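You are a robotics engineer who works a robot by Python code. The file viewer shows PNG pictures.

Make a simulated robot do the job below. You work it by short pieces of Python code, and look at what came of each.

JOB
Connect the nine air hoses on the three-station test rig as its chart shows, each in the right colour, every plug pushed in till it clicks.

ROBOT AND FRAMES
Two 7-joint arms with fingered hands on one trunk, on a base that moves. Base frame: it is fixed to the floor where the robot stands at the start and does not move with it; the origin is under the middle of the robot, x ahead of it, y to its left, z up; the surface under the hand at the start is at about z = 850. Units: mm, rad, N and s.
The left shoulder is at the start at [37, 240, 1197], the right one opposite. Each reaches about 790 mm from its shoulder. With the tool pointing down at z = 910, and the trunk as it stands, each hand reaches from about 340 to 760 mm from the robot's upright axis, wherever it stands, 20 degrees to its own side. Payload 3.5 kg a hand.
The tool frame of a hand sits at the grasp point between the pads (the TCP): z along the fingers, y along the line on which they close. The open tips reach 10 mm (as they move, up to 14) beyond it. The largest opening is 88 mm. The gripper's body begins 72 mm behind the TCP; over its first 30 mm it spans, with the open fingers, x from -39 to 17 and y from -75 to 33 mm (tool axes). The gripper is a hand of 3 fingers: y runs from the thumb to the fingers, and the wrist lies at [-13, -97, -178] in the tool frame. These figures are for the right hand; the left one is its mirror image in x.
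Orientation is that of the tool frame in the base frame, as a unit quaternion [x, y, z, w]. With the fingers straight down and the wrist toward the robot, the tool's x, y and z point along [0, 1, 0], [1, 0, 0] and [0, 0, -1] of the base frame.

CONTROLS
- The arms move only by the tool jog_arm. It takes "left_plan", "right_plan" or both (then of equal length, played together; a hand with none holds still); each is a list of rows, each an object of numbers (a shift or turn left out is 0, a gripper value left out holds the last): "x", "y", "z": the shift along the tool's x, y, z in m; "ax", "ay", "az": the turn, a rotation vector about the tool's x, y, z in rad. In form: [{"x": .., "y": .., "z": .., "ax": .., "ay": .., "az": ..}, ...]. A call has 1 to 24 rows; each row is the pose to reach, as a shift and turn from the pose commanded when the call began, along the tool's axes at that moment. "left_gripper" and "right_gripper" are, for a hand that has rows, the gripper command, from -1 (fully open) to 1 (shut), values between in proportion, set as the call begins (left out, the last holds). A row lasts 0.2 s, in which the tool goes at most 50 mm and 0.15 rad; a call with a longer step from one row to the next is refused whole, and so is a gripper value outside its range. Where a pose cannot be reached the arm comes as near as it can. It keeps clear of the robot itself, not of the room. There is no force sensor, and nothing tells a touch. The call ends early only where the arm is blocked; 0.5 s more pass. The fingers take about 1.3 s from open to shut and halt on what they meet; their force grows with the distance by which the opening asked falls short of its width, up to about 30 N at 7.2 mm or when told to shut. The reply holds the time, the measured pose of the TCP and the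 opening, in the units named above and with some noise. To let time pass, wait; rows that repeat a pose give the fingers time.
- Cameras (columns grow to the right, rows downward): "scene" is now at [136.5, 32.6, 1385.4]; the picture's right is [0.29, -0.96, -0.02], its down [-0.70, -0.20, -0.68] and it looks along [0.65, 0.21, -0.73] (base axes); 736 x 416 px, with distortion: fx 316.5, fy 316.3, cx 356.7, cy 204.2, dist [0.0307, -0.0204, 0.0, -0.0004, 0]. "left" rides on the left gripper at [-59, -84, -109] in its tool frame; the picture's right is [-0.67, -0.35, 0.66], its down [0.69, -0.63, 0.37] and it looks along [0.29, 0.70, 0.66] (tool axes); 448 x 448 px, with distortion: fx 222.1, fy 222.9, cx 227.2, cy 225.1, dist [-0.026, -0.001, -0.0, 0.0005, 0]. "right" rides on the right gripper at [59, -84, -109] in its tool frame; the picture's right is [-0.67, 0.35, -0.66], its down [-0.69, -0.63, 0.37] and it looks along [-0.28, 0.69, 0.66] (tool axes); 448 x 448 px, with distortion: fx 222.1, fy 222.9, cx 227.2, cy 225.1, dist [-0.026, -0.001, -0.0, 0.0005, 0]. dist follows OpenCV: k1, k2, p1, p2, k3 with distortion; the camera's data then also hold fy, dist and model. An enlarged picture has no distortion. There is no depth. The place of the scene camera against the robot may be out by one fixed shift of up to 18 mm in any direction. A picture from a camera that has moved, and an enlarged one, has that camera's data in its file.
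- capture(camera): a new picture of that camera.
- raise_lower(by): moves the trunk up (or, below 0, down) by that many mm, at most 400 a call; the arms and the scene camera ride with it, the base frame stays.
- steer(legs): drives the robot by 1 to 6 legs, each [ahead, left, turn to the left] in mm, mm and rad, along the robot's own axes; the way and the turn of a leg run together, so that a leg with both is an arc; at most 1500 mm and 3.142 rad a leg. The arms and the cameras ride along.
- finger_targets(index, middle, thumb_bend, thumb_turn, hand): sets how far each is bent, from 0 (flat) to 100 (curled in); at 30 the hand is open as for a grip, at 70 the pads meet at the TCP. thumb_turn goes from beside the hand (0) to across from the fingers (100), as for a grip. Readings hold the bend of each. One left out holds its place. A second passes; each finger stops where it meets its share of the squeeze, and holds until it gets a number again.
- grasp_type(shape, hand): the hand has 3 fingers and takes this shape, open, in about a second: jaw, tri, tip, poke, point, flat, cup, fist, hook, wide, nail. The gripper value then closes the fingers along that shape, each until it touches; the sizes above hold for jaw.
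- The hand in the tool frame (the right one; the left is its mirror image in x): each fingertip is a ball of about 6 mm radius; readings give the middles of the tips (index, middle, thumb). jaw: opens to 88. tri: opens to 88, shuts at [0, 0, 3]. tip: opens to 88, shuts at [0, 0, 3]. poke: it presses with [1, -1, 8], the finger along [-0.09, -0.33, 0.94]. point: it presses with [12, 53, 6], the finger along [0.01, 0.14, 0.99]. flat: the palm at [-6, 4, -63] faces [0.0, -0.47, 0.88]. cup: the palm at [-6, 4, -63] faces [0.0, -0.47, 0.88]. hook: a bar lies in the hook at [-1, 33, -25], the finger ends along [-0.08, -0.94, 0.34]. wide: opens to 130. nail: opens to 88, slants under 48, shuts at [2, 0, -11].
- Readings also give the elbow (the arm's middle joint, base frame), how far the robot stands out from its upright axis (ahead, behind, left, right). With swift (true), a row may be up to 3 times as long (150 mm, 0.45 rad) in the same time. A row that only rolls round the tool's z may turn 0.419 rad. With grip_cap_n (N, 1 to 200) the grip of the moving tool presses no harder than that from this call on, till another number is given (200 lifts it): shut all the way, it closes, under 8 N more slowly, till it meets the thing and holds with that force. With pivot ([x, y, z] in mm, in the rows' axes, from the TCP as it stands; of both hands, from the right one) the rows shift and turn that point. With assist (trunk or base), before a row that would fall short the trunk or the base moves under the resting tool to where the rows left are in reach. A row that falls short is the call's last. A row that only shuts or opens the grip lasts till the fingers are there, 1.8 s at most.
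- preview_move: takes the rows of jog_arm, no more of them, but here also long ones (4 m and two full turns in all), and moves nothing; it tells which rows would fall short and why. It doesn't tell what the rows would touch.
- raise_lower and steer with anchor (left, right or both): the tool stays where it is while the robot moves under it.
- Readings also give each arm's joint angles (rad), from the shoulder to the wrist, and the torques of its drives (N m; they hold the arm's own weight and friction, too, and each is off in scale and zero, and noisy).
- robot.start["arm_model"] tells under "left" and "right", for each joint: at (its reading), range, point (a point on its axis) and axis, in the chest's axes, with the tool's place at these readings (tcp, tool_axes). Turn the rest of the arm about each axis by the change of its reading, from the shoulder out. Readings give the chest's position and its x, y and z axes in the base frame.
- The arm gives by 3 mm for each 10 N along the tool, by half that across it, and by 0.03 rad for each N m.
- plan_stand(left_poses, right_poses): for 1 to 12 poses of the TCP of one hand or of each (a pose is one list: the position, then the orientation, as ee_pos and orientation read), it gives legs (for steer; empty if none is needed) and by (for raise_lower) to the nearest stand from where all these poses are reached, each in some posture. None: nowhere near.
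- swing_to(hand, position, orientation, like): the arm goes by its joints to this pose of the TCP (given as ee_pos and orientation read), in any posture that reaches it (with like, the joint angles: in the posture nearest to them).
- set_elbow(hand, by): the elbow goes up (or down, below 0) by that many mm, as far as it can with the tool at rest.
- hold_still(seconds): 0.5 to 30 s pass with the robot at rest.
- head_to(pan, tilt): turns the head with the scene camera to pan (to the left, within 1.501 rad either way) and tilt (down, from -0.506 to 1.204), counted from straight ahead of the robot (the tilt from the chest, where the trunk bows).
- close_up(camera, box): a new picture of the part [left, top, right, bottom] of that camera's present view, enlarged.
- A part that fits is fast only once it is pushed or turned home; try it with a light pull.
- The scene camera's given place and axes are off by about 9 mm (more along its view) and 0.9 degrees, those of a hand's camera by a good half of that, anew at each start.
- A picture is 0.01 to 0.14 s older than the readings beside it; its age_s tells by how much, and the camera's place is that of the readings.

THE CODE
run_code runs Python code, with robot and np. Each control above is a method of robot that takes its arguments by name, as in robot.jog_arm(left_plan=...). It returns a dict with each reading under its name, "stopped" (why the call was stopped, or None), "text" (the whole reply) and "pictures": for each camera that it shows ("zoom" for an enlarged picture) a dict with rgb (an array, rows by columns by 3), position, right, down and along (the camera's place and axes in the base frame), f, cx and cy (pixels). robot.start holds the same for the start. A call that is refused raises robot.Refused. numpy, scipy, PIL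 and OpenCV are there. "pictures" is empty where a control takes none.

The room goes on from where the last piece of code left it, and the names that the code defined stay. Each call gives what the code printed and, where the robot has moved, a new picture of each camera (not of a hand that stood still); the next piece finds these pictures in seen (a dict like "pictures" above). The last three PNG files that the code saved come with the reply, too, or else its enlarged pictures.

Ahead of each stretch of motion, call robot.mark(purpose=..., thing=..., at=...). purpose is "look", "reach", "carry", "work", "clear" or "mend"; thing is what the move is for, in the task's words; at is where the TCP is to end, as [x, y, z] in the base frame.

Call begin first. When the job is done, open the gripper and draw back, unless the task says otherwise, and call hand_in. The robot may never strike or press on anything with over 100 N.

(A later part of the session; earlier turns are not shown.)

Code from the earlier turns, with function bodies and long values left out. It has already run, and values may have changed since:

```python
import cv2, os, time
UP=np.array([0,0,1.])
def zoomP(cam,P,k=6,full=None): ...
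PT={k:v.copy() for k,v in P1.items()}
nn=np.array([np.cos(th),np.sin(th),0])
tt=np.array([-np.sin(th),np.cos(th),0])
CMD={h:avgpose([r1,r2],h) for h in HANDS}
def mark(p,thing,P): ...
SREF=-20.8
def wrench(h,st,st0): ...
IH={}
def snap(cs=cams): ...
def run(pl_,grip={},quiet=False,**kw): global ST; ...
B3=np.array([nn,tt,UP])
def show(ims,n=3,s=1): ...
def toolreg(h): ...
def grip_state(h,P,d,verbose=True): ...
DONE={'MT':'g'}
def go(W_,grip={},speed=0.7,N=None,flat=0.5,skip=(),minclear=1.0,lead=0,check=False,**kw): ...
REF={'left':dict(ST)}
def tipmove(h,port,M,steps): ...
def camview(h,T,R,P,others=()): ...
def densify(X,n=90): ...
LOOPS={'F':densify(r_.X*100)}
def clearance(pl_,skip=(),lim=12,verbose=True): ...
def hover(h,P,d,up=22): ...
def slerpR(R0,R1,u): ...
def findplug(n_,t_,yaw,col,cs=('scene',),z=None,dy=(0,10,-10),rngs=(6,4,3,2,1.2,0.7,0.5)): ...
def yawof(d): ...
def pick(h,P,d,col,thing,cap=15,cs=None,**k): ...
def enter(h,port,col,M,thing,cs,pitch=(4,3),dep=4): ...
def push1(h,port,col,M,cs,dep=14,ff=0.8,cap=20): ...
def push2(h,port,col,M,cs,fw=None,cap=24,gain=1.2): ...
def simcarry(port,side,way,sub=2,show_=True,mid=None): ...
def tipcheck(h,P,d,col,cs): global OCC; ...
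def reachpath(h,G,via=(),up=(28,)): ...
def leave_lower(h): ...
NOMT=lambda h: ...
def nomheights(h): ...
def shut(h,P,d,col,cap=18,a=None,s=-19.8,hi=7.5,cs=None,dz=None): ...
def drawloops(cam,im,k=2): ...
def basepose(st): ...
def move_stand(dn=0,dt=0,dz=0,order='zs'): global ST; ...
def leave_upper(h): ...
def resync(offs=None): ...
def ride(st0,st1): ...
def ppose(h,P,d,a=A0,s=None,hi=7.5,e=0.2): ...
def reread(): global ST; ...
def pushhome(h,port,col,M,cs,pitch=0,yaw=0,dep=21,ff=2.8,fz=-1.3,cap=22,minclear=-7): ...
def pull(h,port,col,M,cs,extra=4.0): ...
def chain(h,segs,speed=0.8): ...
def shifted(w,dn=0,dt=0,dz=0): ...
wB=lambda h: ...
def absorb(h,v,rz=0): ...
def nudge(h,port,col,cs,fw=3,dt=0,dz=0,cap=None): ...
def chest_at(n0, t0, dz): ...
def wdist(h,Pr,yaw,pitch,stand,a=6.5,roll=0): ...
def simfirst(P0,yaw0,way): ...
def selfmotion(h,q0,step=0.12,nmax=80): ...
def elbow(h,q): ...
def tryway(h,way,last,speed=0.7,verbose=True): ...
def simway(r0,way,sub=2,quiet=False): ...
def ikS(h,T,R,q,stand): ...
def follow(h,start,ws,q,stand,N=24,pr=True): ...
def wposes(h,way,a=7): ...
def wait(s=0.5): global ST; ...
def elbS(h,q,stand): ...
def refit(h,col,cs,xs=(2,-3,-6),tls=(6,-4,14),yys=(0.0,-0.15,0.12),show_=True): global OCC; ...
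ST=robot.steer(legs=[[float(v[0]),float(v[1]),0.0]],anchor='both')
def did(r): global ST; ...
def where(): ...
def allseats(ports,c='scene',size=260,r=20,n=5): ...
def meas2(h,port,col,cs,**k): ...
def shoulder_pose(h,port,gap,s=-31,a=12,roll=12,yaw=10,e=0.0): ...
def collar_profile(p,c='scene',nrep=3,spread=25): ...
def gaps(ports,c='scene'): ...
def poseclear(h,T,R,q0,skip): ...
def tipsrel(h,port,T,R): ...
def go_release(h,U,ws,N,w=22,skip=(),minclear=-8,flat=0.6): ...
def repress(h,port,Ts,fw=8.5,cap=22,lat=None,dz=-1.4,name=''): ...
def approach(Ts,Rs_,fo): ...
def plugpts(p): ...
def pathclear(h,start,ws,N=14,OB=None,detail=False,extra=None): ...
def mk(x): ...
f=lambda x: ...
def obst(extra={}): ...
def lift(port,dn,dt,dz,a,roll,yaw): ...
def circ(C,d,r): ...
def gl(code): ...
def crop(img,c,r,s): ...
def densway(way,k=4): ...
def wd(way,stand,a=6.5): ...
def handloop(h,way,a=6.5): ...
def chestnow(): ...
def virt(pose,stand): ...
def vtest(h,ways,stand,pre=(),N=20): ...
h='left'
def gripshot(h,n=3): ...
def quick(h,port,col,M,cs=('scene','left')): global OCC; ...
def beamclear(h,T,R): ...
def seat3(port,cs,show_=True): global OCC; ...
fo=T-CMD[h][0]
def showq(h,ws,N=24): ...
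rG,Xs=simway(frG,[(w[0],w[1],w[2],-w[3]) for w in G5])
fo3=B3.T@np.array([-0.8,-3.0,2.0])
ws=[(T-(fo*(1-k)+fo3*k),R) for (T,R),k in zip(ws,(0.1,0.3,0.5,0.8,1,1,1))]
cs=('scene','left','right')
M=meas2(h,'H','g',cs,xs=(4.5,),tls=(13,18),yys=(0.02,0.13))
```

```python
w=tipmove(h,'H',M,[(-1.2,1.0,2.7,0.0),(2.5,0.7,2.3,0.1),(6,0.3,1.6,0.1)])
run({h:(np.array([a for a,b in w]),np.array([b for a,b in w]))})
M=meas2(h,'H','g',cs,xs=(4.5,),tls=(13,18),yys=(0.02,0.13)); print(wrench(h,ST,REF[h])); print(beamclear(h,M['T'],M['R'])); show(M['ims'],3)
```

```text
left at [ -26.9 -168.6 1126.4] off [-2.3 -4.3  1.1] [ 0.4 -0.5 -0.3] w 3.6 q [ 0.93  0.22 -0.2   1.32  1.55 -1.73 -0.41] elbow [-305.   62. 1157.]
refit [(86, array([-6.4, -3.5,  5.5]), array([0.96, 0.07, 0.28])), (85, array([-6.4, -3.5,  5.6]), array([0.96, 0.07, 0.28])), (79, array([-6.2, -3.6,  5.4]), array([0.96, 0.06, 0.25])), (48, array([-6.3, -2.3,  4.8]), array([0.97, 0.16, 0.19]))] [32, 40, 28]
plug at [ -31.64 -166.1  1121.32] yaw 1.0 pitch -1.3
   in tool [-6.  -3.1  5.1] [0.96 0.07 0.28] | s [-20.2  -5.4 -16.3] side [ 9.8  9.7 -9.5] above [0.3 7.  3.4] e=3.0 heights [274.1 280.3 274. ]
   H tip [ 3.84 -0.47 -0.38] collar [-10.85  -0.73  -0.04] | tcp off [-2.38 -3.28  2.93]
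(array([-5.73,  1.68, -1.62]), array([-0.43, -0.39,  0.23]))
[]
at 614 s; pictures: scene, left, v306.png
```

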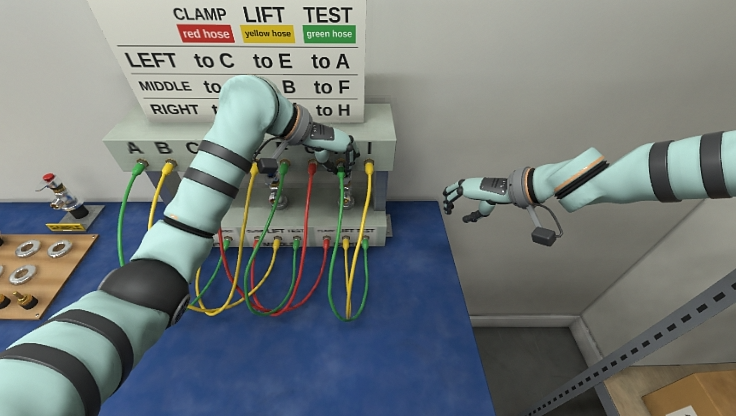

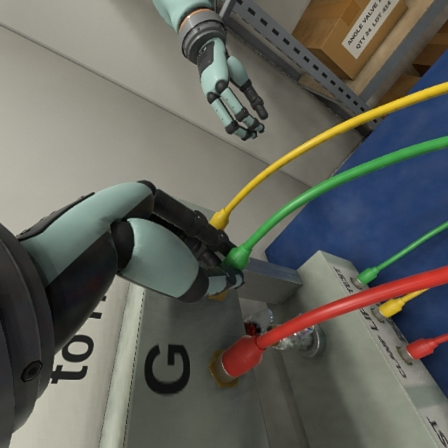

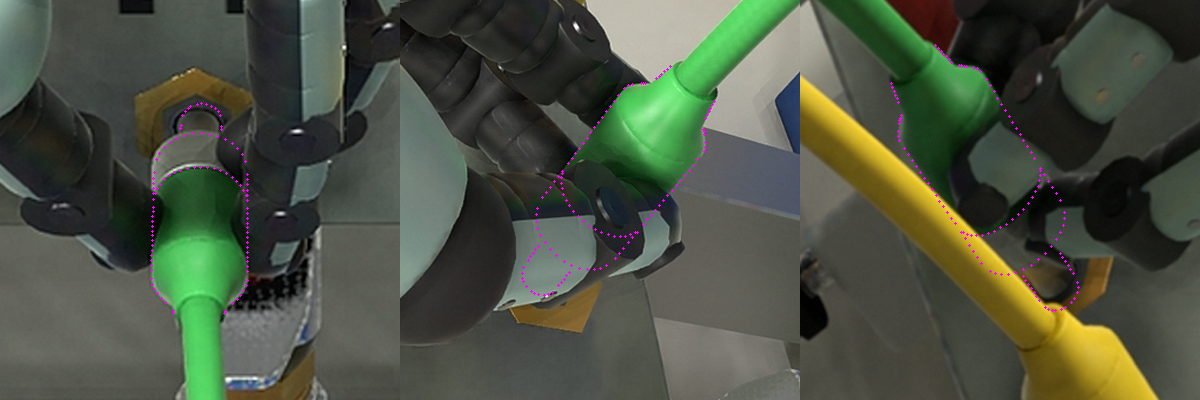

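```python
T0,R0=CMD[h]
go({h:[(T0+nn*4+tt*0.7-UP*0.8,R0),(T0+nn*9.5+tt*1.8-UP*1.1,R0)]},N=3,flat=0.8,skip=('H',),minclear=-8)
M=meas2(h,'H','g',cs,xs=(6,),tls=(13,18),yys=(0.02,0.13)); print(wrench(h,ST,REF[h])); print(beamclear(h,M['T'],M['R'])); show(M['ims'],3)
```

```text
clearance: [(-1.4, ('left', 'tip', 'beam'), 3), (2.3, ('left', 'pip', 'beam'), 3), (8.0, ('left', 'thumbip', 'plugG'), 3)]
   loops: [(15.0, ('left', 'thumbip', 'G'), 3)]
left at [ -18.4 -166.7 1127.6] off [-3.3 -4.2  3.4] [ 0.2 -0.5 -0.3] w 4.3 q [ 0.95  0.22 -0.19  1.26  1.55 -1.72 -0.45] elbow [-301.   58. 1165.]
refit [(78, array([-6.6, -1.7,  3.4]), array([0.96, 0.07, 0.25])), (78, array([-6.6, -1.6,  3.4]), array([0.96, 0.07, 0.25])), (78, array([-6.6, -1.6,  3.4]), array([0.96, 0.07, 0.25])), (78, array([-6.6, -1.6,  3.4]), array([0.96, 0.07, 0.25]))] [19, 37, 29]
plug at [ -24.98 -165.78 1121.13] yaw 1.4 pitch -0.2
   in tool [-6.8 -3.3  4.3] [0.96 0.07 0.25] | s [-18.5  -4.3 -15.1] side [11.3 11.1 -9.4] above [-0.1  5.4  2.7] e=2.3 heights [273.8 279.1 273.2]
   H tip [10.51  0.08  0.16] collar [-4.19 -0.28  0.2 ] | tcp off [-4.18 -4.86  3.28]
(array([-10.48,  -1.92,  -0.42]), array([-0.32,  0.03, -0.23]))
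[(2.8, 'tip', 'beam'), (6.8, 'pip', 'beam')]
at 615 s; pictures: scene, left, v307.png
```

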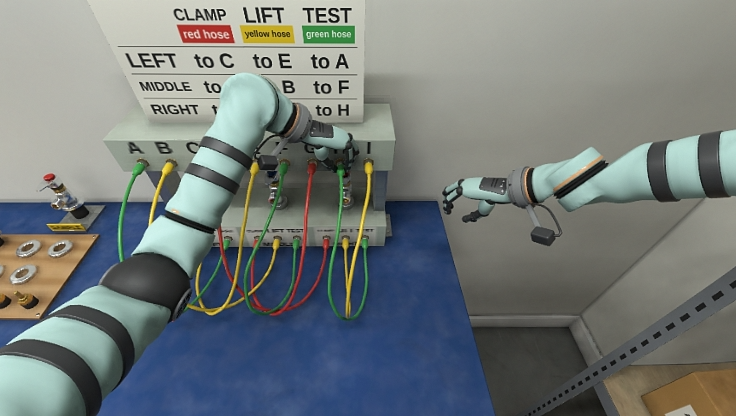

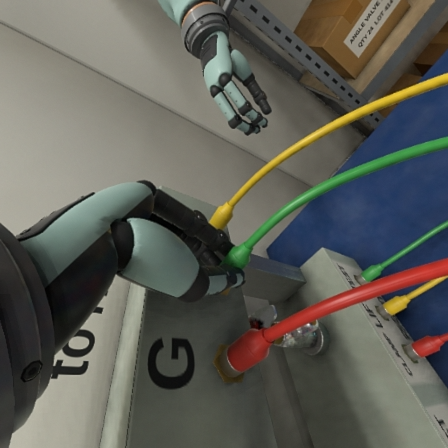

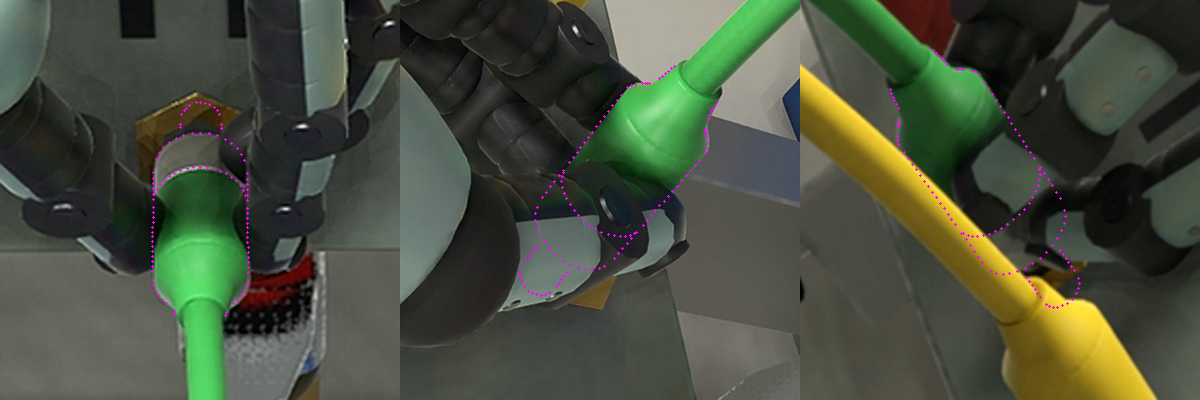

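```python
fo=B3.T@np.array([-1.0,-2.8,1.4]); U=CMD[h][0]-nn*2.6-tt*1.7+UP*1.2
TsH,RsH=shoulder_pose(h,'H',4.2,s=-32,a=12,roll=10,yaw=8,e=-0.4)
print(poseclear(h,TsH,RsH,np.array(ST['left_joint angles']),('H',))[0][:5])
mark('work','green plug into port H',TsH)
go_release(h,U,[(TsH-fo,RsH)],4,w=21,skip=('H',),minclear=-10)
M=quick(h,'H','g',M,cs); T_,R_=toolreg(h); print('tcp err',B3@(T_-TsH), tipsrel(h,'H',T_,R_)); grip_state(h,M['O']+M['d']*SREF,M['d']); show(M['ims'],3)
```

```text
[(np.float64(10.6), 'plugG', 'thumbip'), (np.float64(16.9), 'beam', 'tip'), (np.float64(18.0), 'loopG', 'thumbip'), (np.float64(25.5), 'plugI', 'pip'), (np.float64(31.6), 'loopI', 'tip')]
   clearance: [(4.3, ('left', 'tip', 'beam'), 1), (7.6, ('left', 'thumbip', 'plugG'), 4), (7.7, ('left', 'pip', 'beam'), 1)]
   loops: [(14.7, ('left', 'thumbip', 'G'), 4)]
left at [ -33.4 -164.3 1125.6] off [-0.4 -2.3  3. ] [ 0.1 -0.6 -0.1] w 20.9 q [ 0.9   0.23 -0.21  1.38  1.54 -1.74 -0.34] elbow [-311.   64. 1151.]
617.3 tip [10.7  0.1  0.2] yaw -0.1 pitch 1.1 in tool [7.6 0.7 5.9] [47, 30, 25]
tcp err [0.4  0.22 0.27] [[-36.4 -10.8   0.5]
 [-22.3  -8.2   4.2]
 [-34.6  11.3  -0.8]]
   in tool [7.6 0.7 5.9] [0.97 0.14 0.22] | s [-31.2 -17.  -31.7] side [ 17.2  14.7 -16.4] above [0.1 3.6 0.7] e=1.0 heights [273.6 277.  269.4]
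at 617 s; pictures: scene, left, v308.png
```

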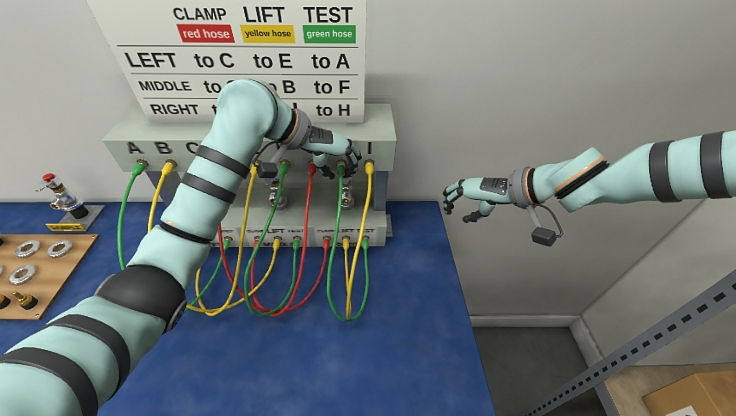

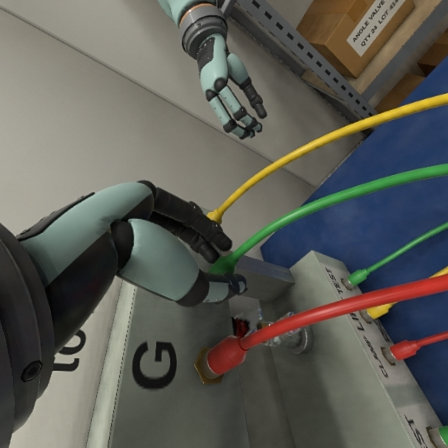

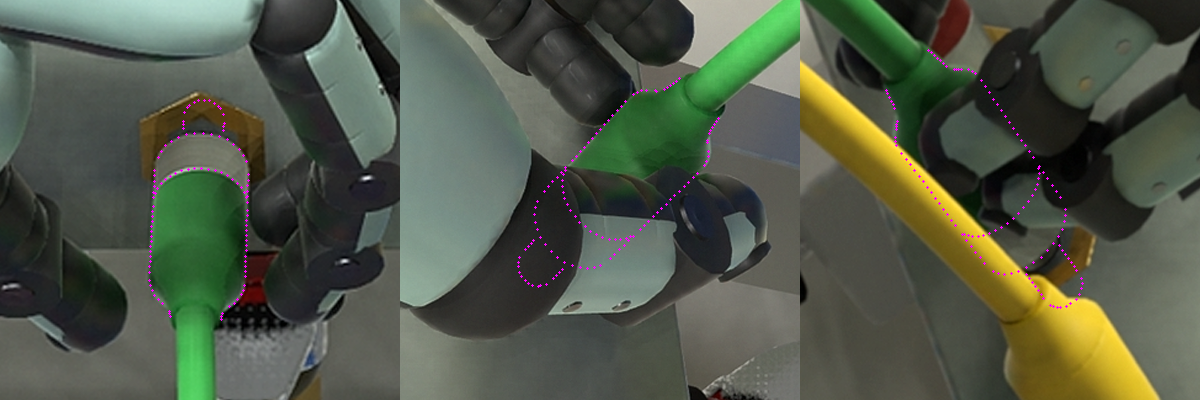

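```python
U=repress(h,'H',TsH-UP*0.3,fw=13,dz=-2.4,lat=2.6,name='green plug into port H')
gaps(['H'])
show([zoomP('scene',PT['H']-nn*14,k=6)['rgb'],zoomP('left',PT['H']-nn*14,k=4)['rgb']],2)
```

```text
left at [ -28.2 -164.9 1122.2] off [-7.8 -5.3  2.8] [ 0.1 -0.5 -0.6] w 10.1 q [ 0.93  0.22 -0.2   1.3   1.54 -1.72 -0.4 ] elbow [-305.   64. 1158.]
(array([-21.44,  -2.39,  -2.86]), array([-0.11, -0.12, -0.15])) [-6.4  -3.48  2.15]
   in tool [5.3 2.5 2.3] [0.96 0.13 0.24] | s [-28.6 -16.1 -29.9] side [ 5.7  9.6 -9.7] above [-2.7 -0.7  0.1] e=-0.9 heights [269.9 272.4 270.5]
{'H': (-0.75, -0.75)}
at 619 s; pictures: scene, left, v309.png, v310.png
```

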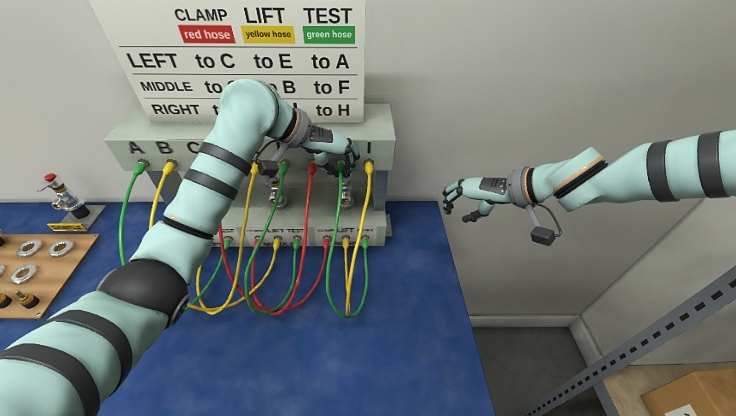

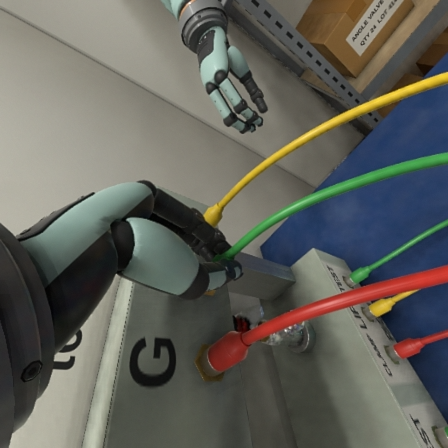

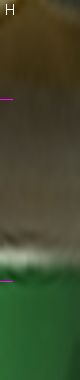

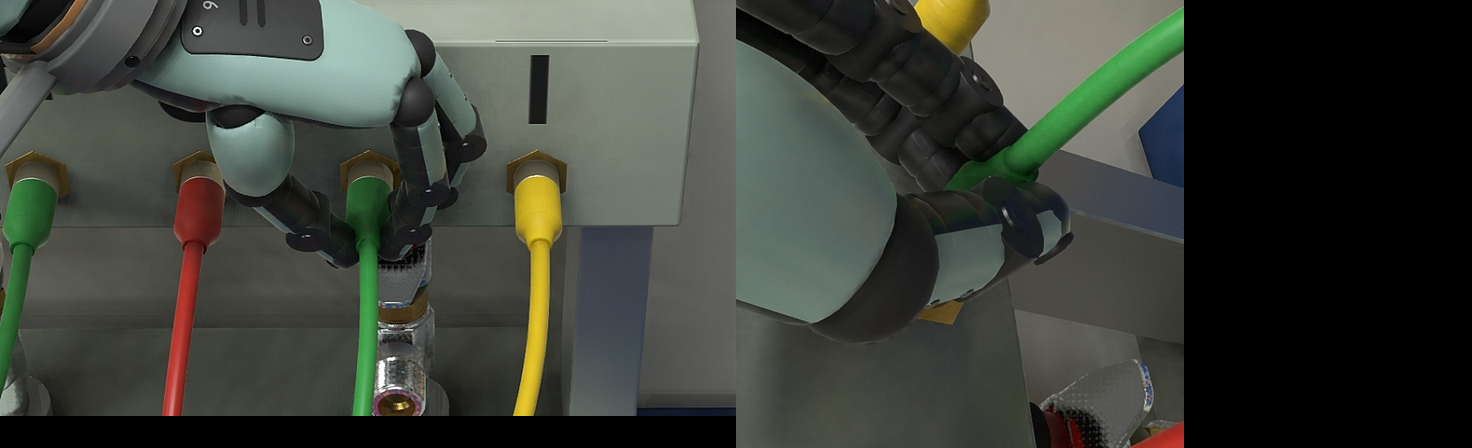

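```python
T0,R0=CMD[h]
go({h:[(T0-nn*8.8-tt*2.6+UP*1.2,R0)]},N=3,skip=('H',),minclear=-8)
print(wrench(h,ST,REF[h]),B3@(toolreg(h)[0]-CMD[h][0]))
gaps(['H'])
DONE['H']='g'; LOOPS['H']=densify(rG.X*100); OB=obst()
T0,R0=CMD[h]; U=T0+nn*1.5
end=wposes(h,[([-215,330,1160],35,0,8)],a=8)[0]
ws=[(U+UP*26-nn*7,R0),(U+UP*48-nn*40+tt*60,R0)]+wposes(h,[([-150,110,1185],20,0,9)],a=10)+[end]
print(pathclear(h,(U+fo,R0),ws,36,OB,True)); showq(h,ws)
print([camview(h,*end,PT[p]-nn*10) for p in ('A','C','LC','MC')])
```

```text
clearance: [(5.7, ('left', 'thumbip', 'plugG'), 1), (6.0, ('left', 'tip', 'beam'), 1), (8.0, ('left', 'pip', 'beam'), 1)]
   loops: [(11.7, ('left', 'thumbip', 'G'), 1)]
left at [ -30.1 -165.6 1121.1] off [-0.9 -3.3  0.5] [ 0.3 -0.5 -0.3] w 9.7 q [ 0.91  0.23 -0.21  1.35  1.54 -1.72 -0.36] elbow [-311.   62. 1153.]
(array([-2.84, -0.75, -0.57]), array([ 0.09,  0.23, -0.24])) [-1.7  -3.6  -0.62]
{'H': (-0.75, -0.8)}
[(7.0, ('tip', 'plugH'), 0), (14.5, ('tip', 'beam'), 0), (21.9, ('thumbip', 'plugG'), 0), (30.0, ('tip', 'plugG'), 2), (34.7, ('tip', 'loopG'), 4), (42.3, ('pip', 'plugI'), 0), (45.5, ('tip', 'loopF'), 7), (45.7, ('thumbbase', 'plugG'), 0)]
   min [ 0.17  0.25 -0.21  1.37  1.59 -2.18 -0.31] max [ 0.94  1.03  0.6   1.86  2.35 -1.77 -0.04] bad []
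[(array([178., 222.]), 385, array([ 0.86, -0.39, -0.33]), [(2.6, 'pip')]), (array([190., 170.]), 440, array([ 0.75, -0.59, -0.29]), [(17.2, 'pip')]), (array([272., 258.]), 515, array([ 0.64, -0.3 , -0.71]), [(24.0, 'tip')]), (array([274., 194.]), 588, array([ 0.56, -0.55, -0.62]), [(43.4, 'thumbbase')])]
at 620 s; pictures: scene, right, v311.png
```

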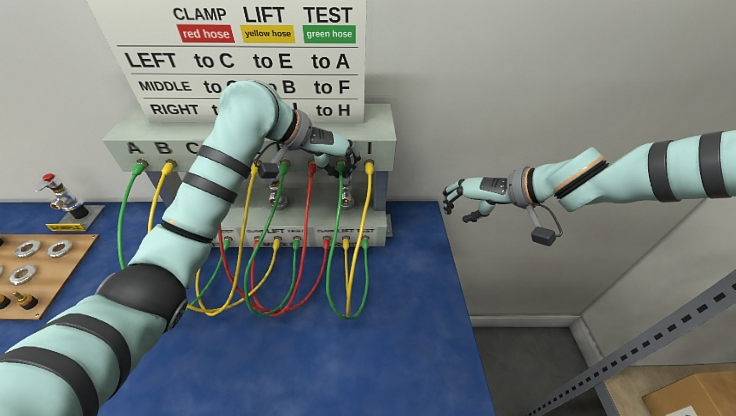

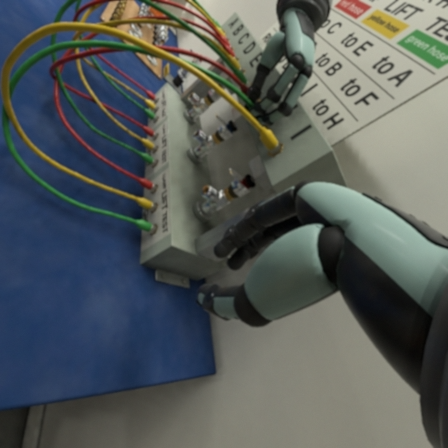

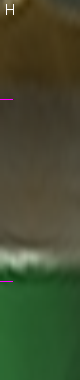

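```python
T0,R0=CMD[h]; REF2=dict(ST)
go({h:[(T0-nn*2.0,R0)]},N=2,skip=('H',),minclear=-8)
print(wrench(h,ST,REF2)); g=gaps(['H'])
assert g['H'][0]<0.0
end=wposes(h,[([-205,330,1160],38,0,8)],a=8)[0]
U=T0; ws=[(U+UP*26-nn*7,R0),(U+UP*48-nn*40+tt*60,R0)]+wposes(h,[([-150,110,1185],20,0,9)],a=10)+[end]
mark('clear','green plug in port H',end[0])
go_release(h,U,ws,17,w=26,skip=('H',),minclear=-3)
```

```text
clearance: [(7.5, ('left', 'thumbip', 'plugG'), 1)]
   loops: [(13.7, ('left', 'thumbip', 'G'), 1)]
left at [ -31.  -164.5 1120.9] off [ 0.2 -2.2  0.3] [ 0.3 -0.5 -0.2] w 9.5 q [ 0.91  0.23 -0.21  1.36  1.54 -1.73 -0.36] elbow [-311.   67. 1152.]
(array([ 3.16, -0.82, -1.54]), array([0.03, 0.01, 0.03]))
{'H': (-1.1, -1.0)}
   clearance: [(11.0, ('left', 'thumbip', 'plugG'), 1)]
   loops: [(19.2, ('left', 'thumbip', 'G'), 1)]
left at [-205.3  327.2 1164.8] off [-0.8 -1.5  1.6] [ 0.1 -0.6 -0.2] w 28.1 q [ 0.19  1.01  0.61  1.54  2.29 -2.16 -0.27] elbow [-509.  308. 1177.]
at 626 s; pictures: scene, left, v312.png
```

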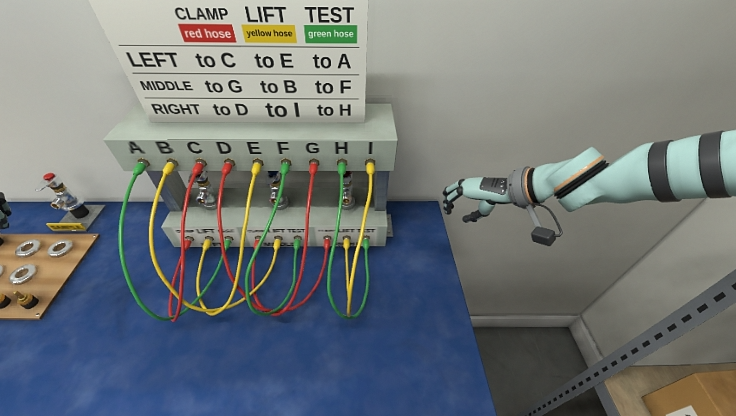

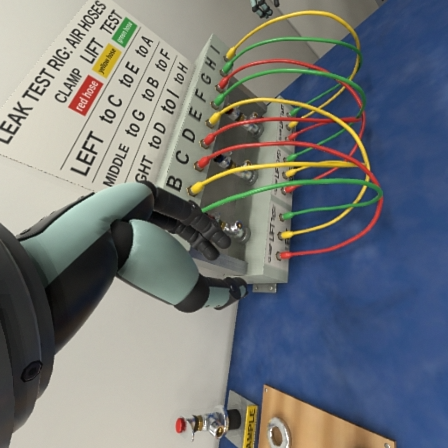

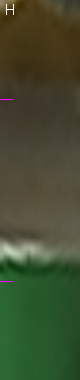

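```python
snap()
allims={}
for p in list('ABCDEFGHI')+['LC','LL','LT','MC','ML','MT','RC','RL','RT']:
    try:
        cs_=('scene','left','right') if p not in ('A',) else ('scene','right')
        allims[p]=seat3(p,cs_)
    except Exception as e_: print(p,e_)
z1=robot.close_up(camera='scene',box=[95,20,420,335])['pictures']['zoom']['rgb']
z2=robot.close_up(camera='scene',box=[115,125,395,283])['pictures']['zoom']['rgb']
z3=robot.close_up(camera='scene',box=[150,205,390,340])['pictures']['zoom']['rgb']
show([cv2.resize(z1,None,fx=2,fy=2)],1); show([cv2.resize(z2,None,fx=1.7,fy=1.7)],1); show([cv2.resize(z3,None,fx=1.7,fy=1.7)],1)
```

```text
A collar [ 0.29  0.06 -0.28  0.57  1.34] [69, 32] / 170
B collar [ 0.3  -0.01  0.01  0.77  0.81] [68, 64, 30] / 244
C collar [0.48 0.15 0.07 0.43 0.17] [57, 70, 27] / 258
D collar [0.26 0.1  0.13 0.01 0.54] [68, 67, 19] / 270
E collar [ 0.34 -0.04  0.08  0.97  1.4 ] [73, 73, 20] / 263
F collar [0.13 0.02 0.02 0.2  0.69] [63, 73, 20] / 285
G collar [ 0.15 -0.16  0.16 -0.58 -0.31] [51, 76, 53] / 272
H collar [ 0.19 -0.04  0.18 -0.39 -0.61] [59, 74, 49] / 278
I collar [ 0.26  0.17  0.5  -0.14 -0.14] [75, 79, 53] / 275
LC collar [-0.05 -0.02  0.16 -0.21  0.28] [53, 78, 37] / 269
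LL collar [ 0.02  0.11 -0.04 -0.43  0.49] [66, 83, 59] / 290
LT collar [-0.17  0.17  0.15 -0.69 -0.1 ] [51, 75, 66] / 282
MC collar [ 0.03 -0.07  0.   -0.19  1.18] [47, 54, 64] / 236
ML collar [ 0.22  0.18 -0.21 -0.54  0.92] [84, 86, 66] / 287
MT collar [-0.02 -0.15  0.01  0.42  0.81] [71, 65, 66] / 314
RC collar [ 0.17  0.    0.03  0.16 -0.23] [70, 69, 68] / 279
RL collar [ 0.09 -0.1   0.1   0.    0.22] [90, 55, 74] / 279
RT collar [-0.03  0.09  0.08 -0.4   0.44] [75, 72, 76] / 310
at 626 s; pictures: v313.png, v314.png, v315.png
```

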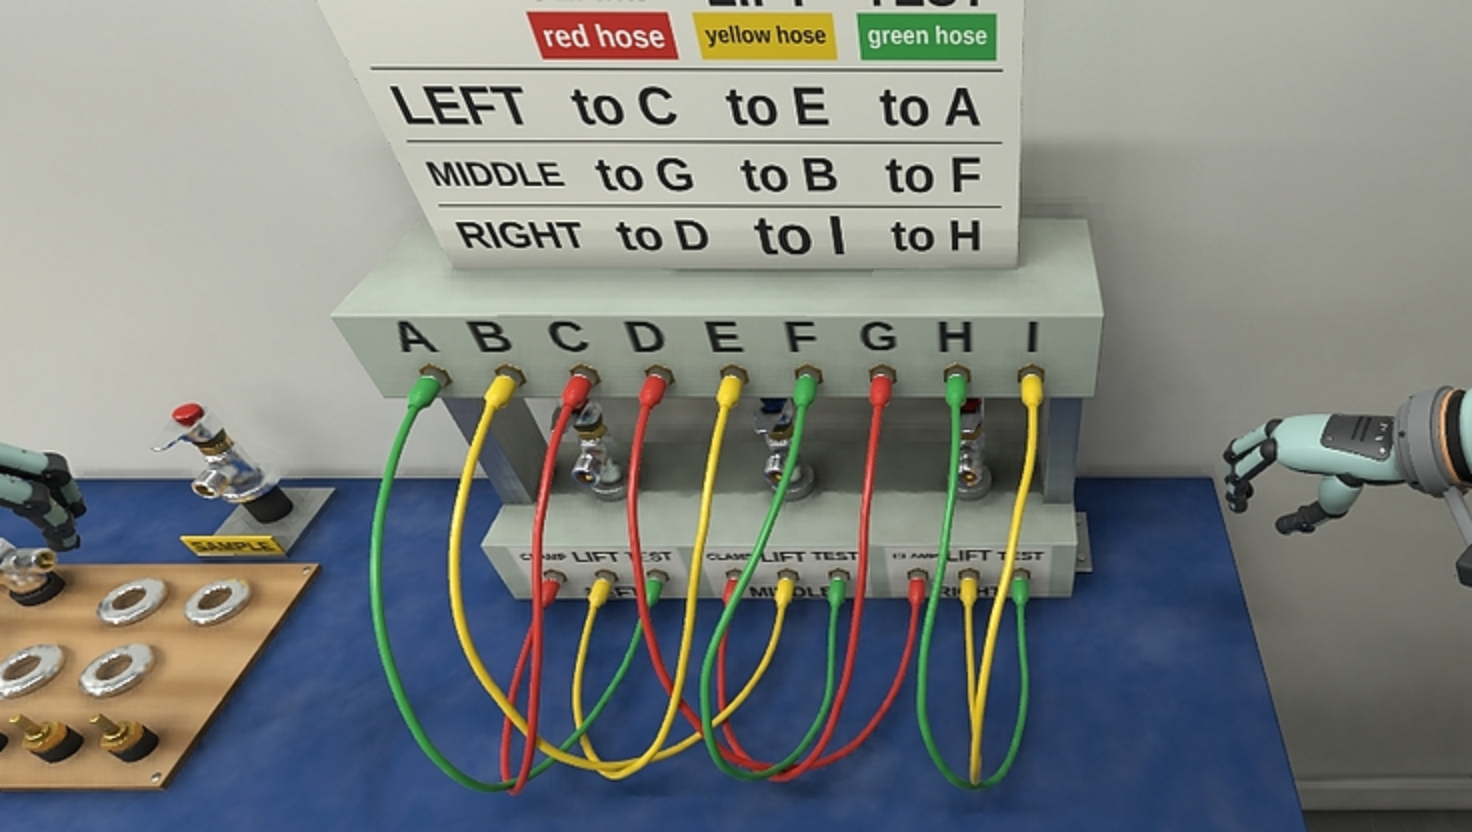

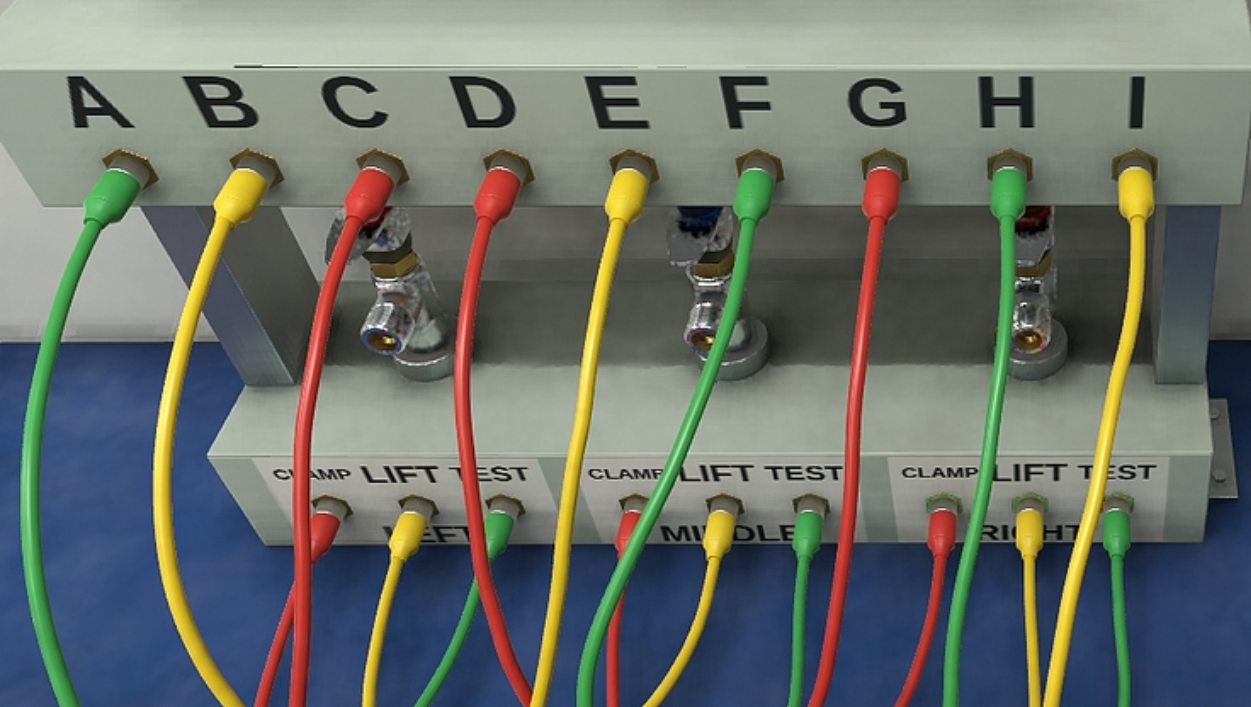

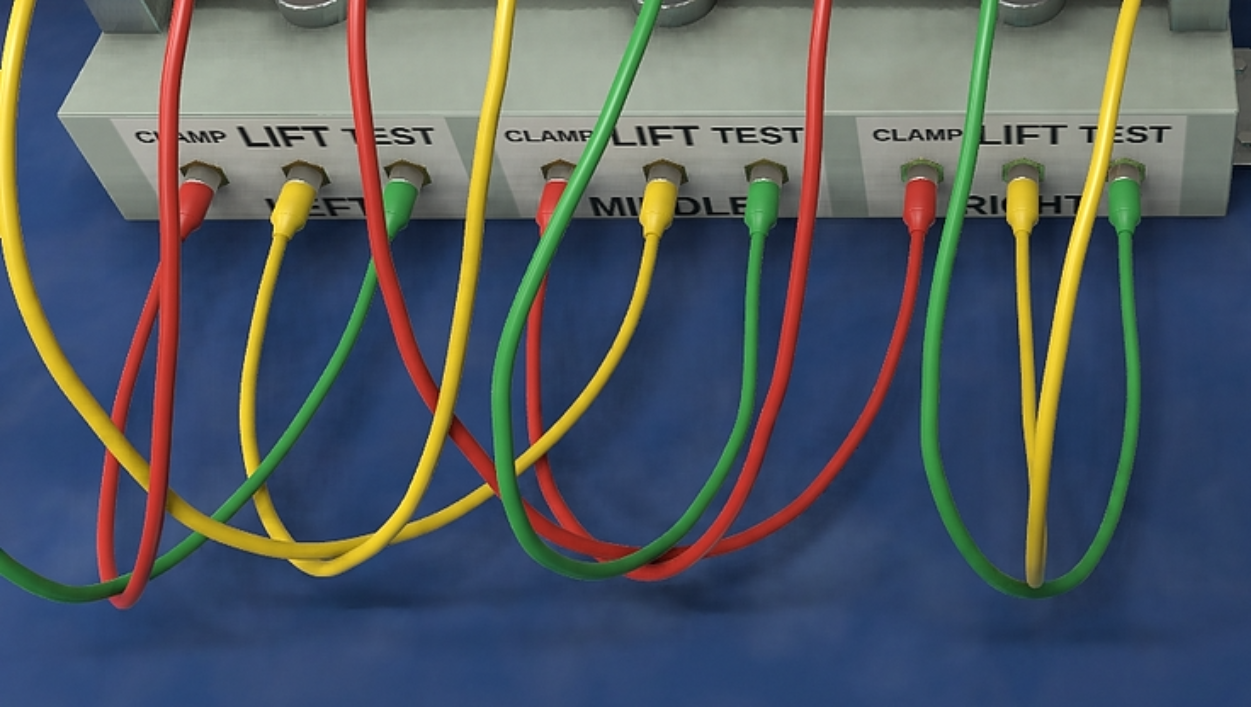

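```python
wl=[(CMD['left'][0]-nn*35+tt*10,CMD['left'][1])]; wr=[(CMD['right'][0]-nn*45,CMD['right'][1])]
mark('clear','test rig with its nine hoses',wr[0][0])
go({'left':wl,'right':wr},grip={'left':-1,'right':-1},N=5,check=True,minclear=10)
wait(2.0)
for p in ('H','I','C','E','RT','LT','MC'): seat3(p,('scene','left','right'))
z1=robot.close_up(camera='scene',box=[0,90,460,350])['pictures']['zoom']['rgb']
show([cv2.resize(z1,None,fx=1.7,fy=1.7)],1)
```

```text
left at [-239.2  337.5 1164.3] off [ 0.3 -1.2  1.1] [ 0.  -0.6 -0.2] w 88.2 q [ 0.07  1.02  0.7   1.59  2.36 -2.17 -0.28] elbow [-541.  314. 1170.]
right at [-135.6 -386.  1072. ] off [-0.8 -2.1 -1.3] [ 0.5 -0.3  0.4] w 82.5 q [ 1.63  1.31 -2.07  1.98  0.36  0.03  1.05] elbow [-376. -660. 1400.]
H collar [ 0.33 -0.03  0.01 -0.42 -0.56] [59, 73, 28] / 288
I collar [ 0.3   0.23  0.51 -0.01  0.  ] [73, 72, 29] / 274
C collar [0.36 0.12 0.22 0.4  0.08] [58, 54, 20] / 230
E collar [ 0.35 -0.15  0.01  0.8   1.34] [73, 74, 19] / 259
RT collar [-0.05  0.18 -0.1  -0.41  0.16] [72, 46, 73] / 277
LT collar [-0.23  0.15  0.07 -0.6  -0.45] [47, 70, 58] / 303
MC collar [-0.01  0.06 -0.01  0.1   0.99] [45, 54, 53] / 245
at 629 s; pictures: scene, right, left, v316.png
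```

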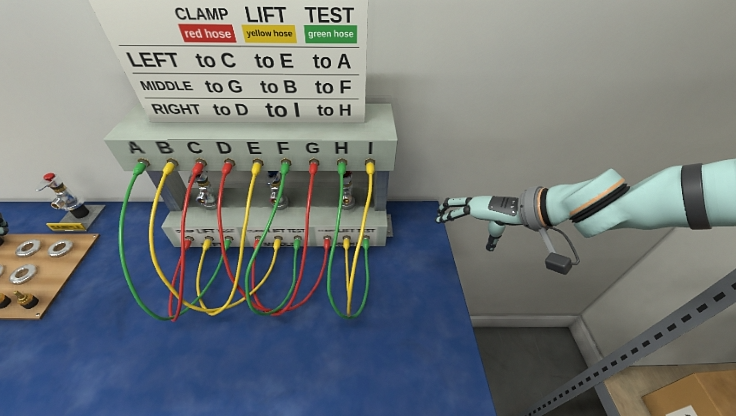

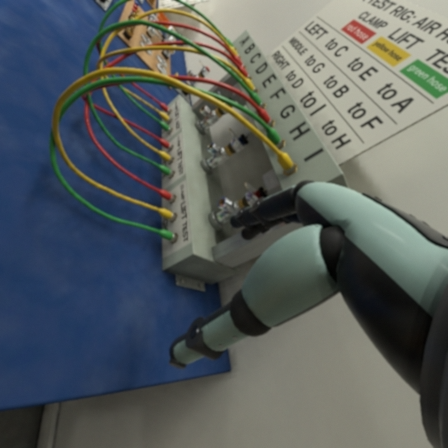

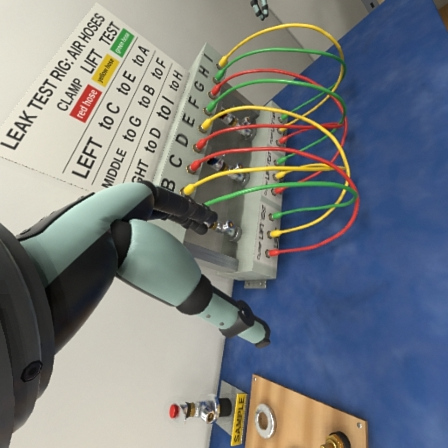

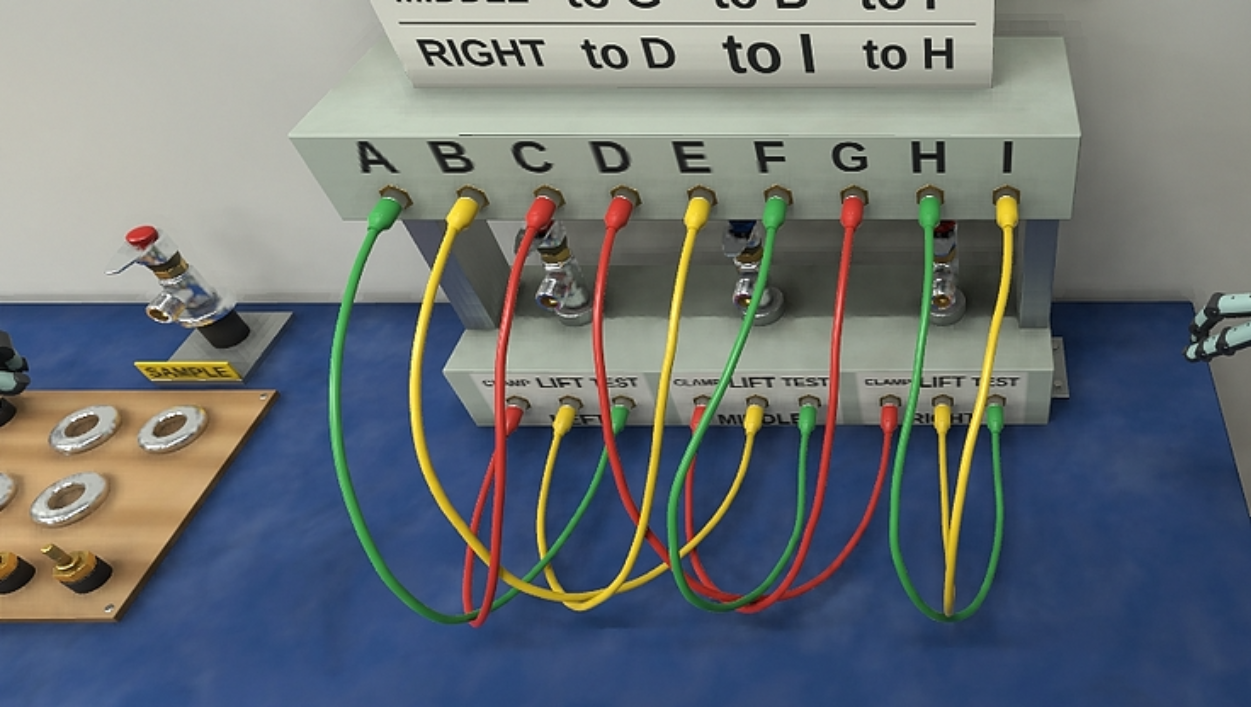

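Request:
hand_in()

```text
Handed in.
```

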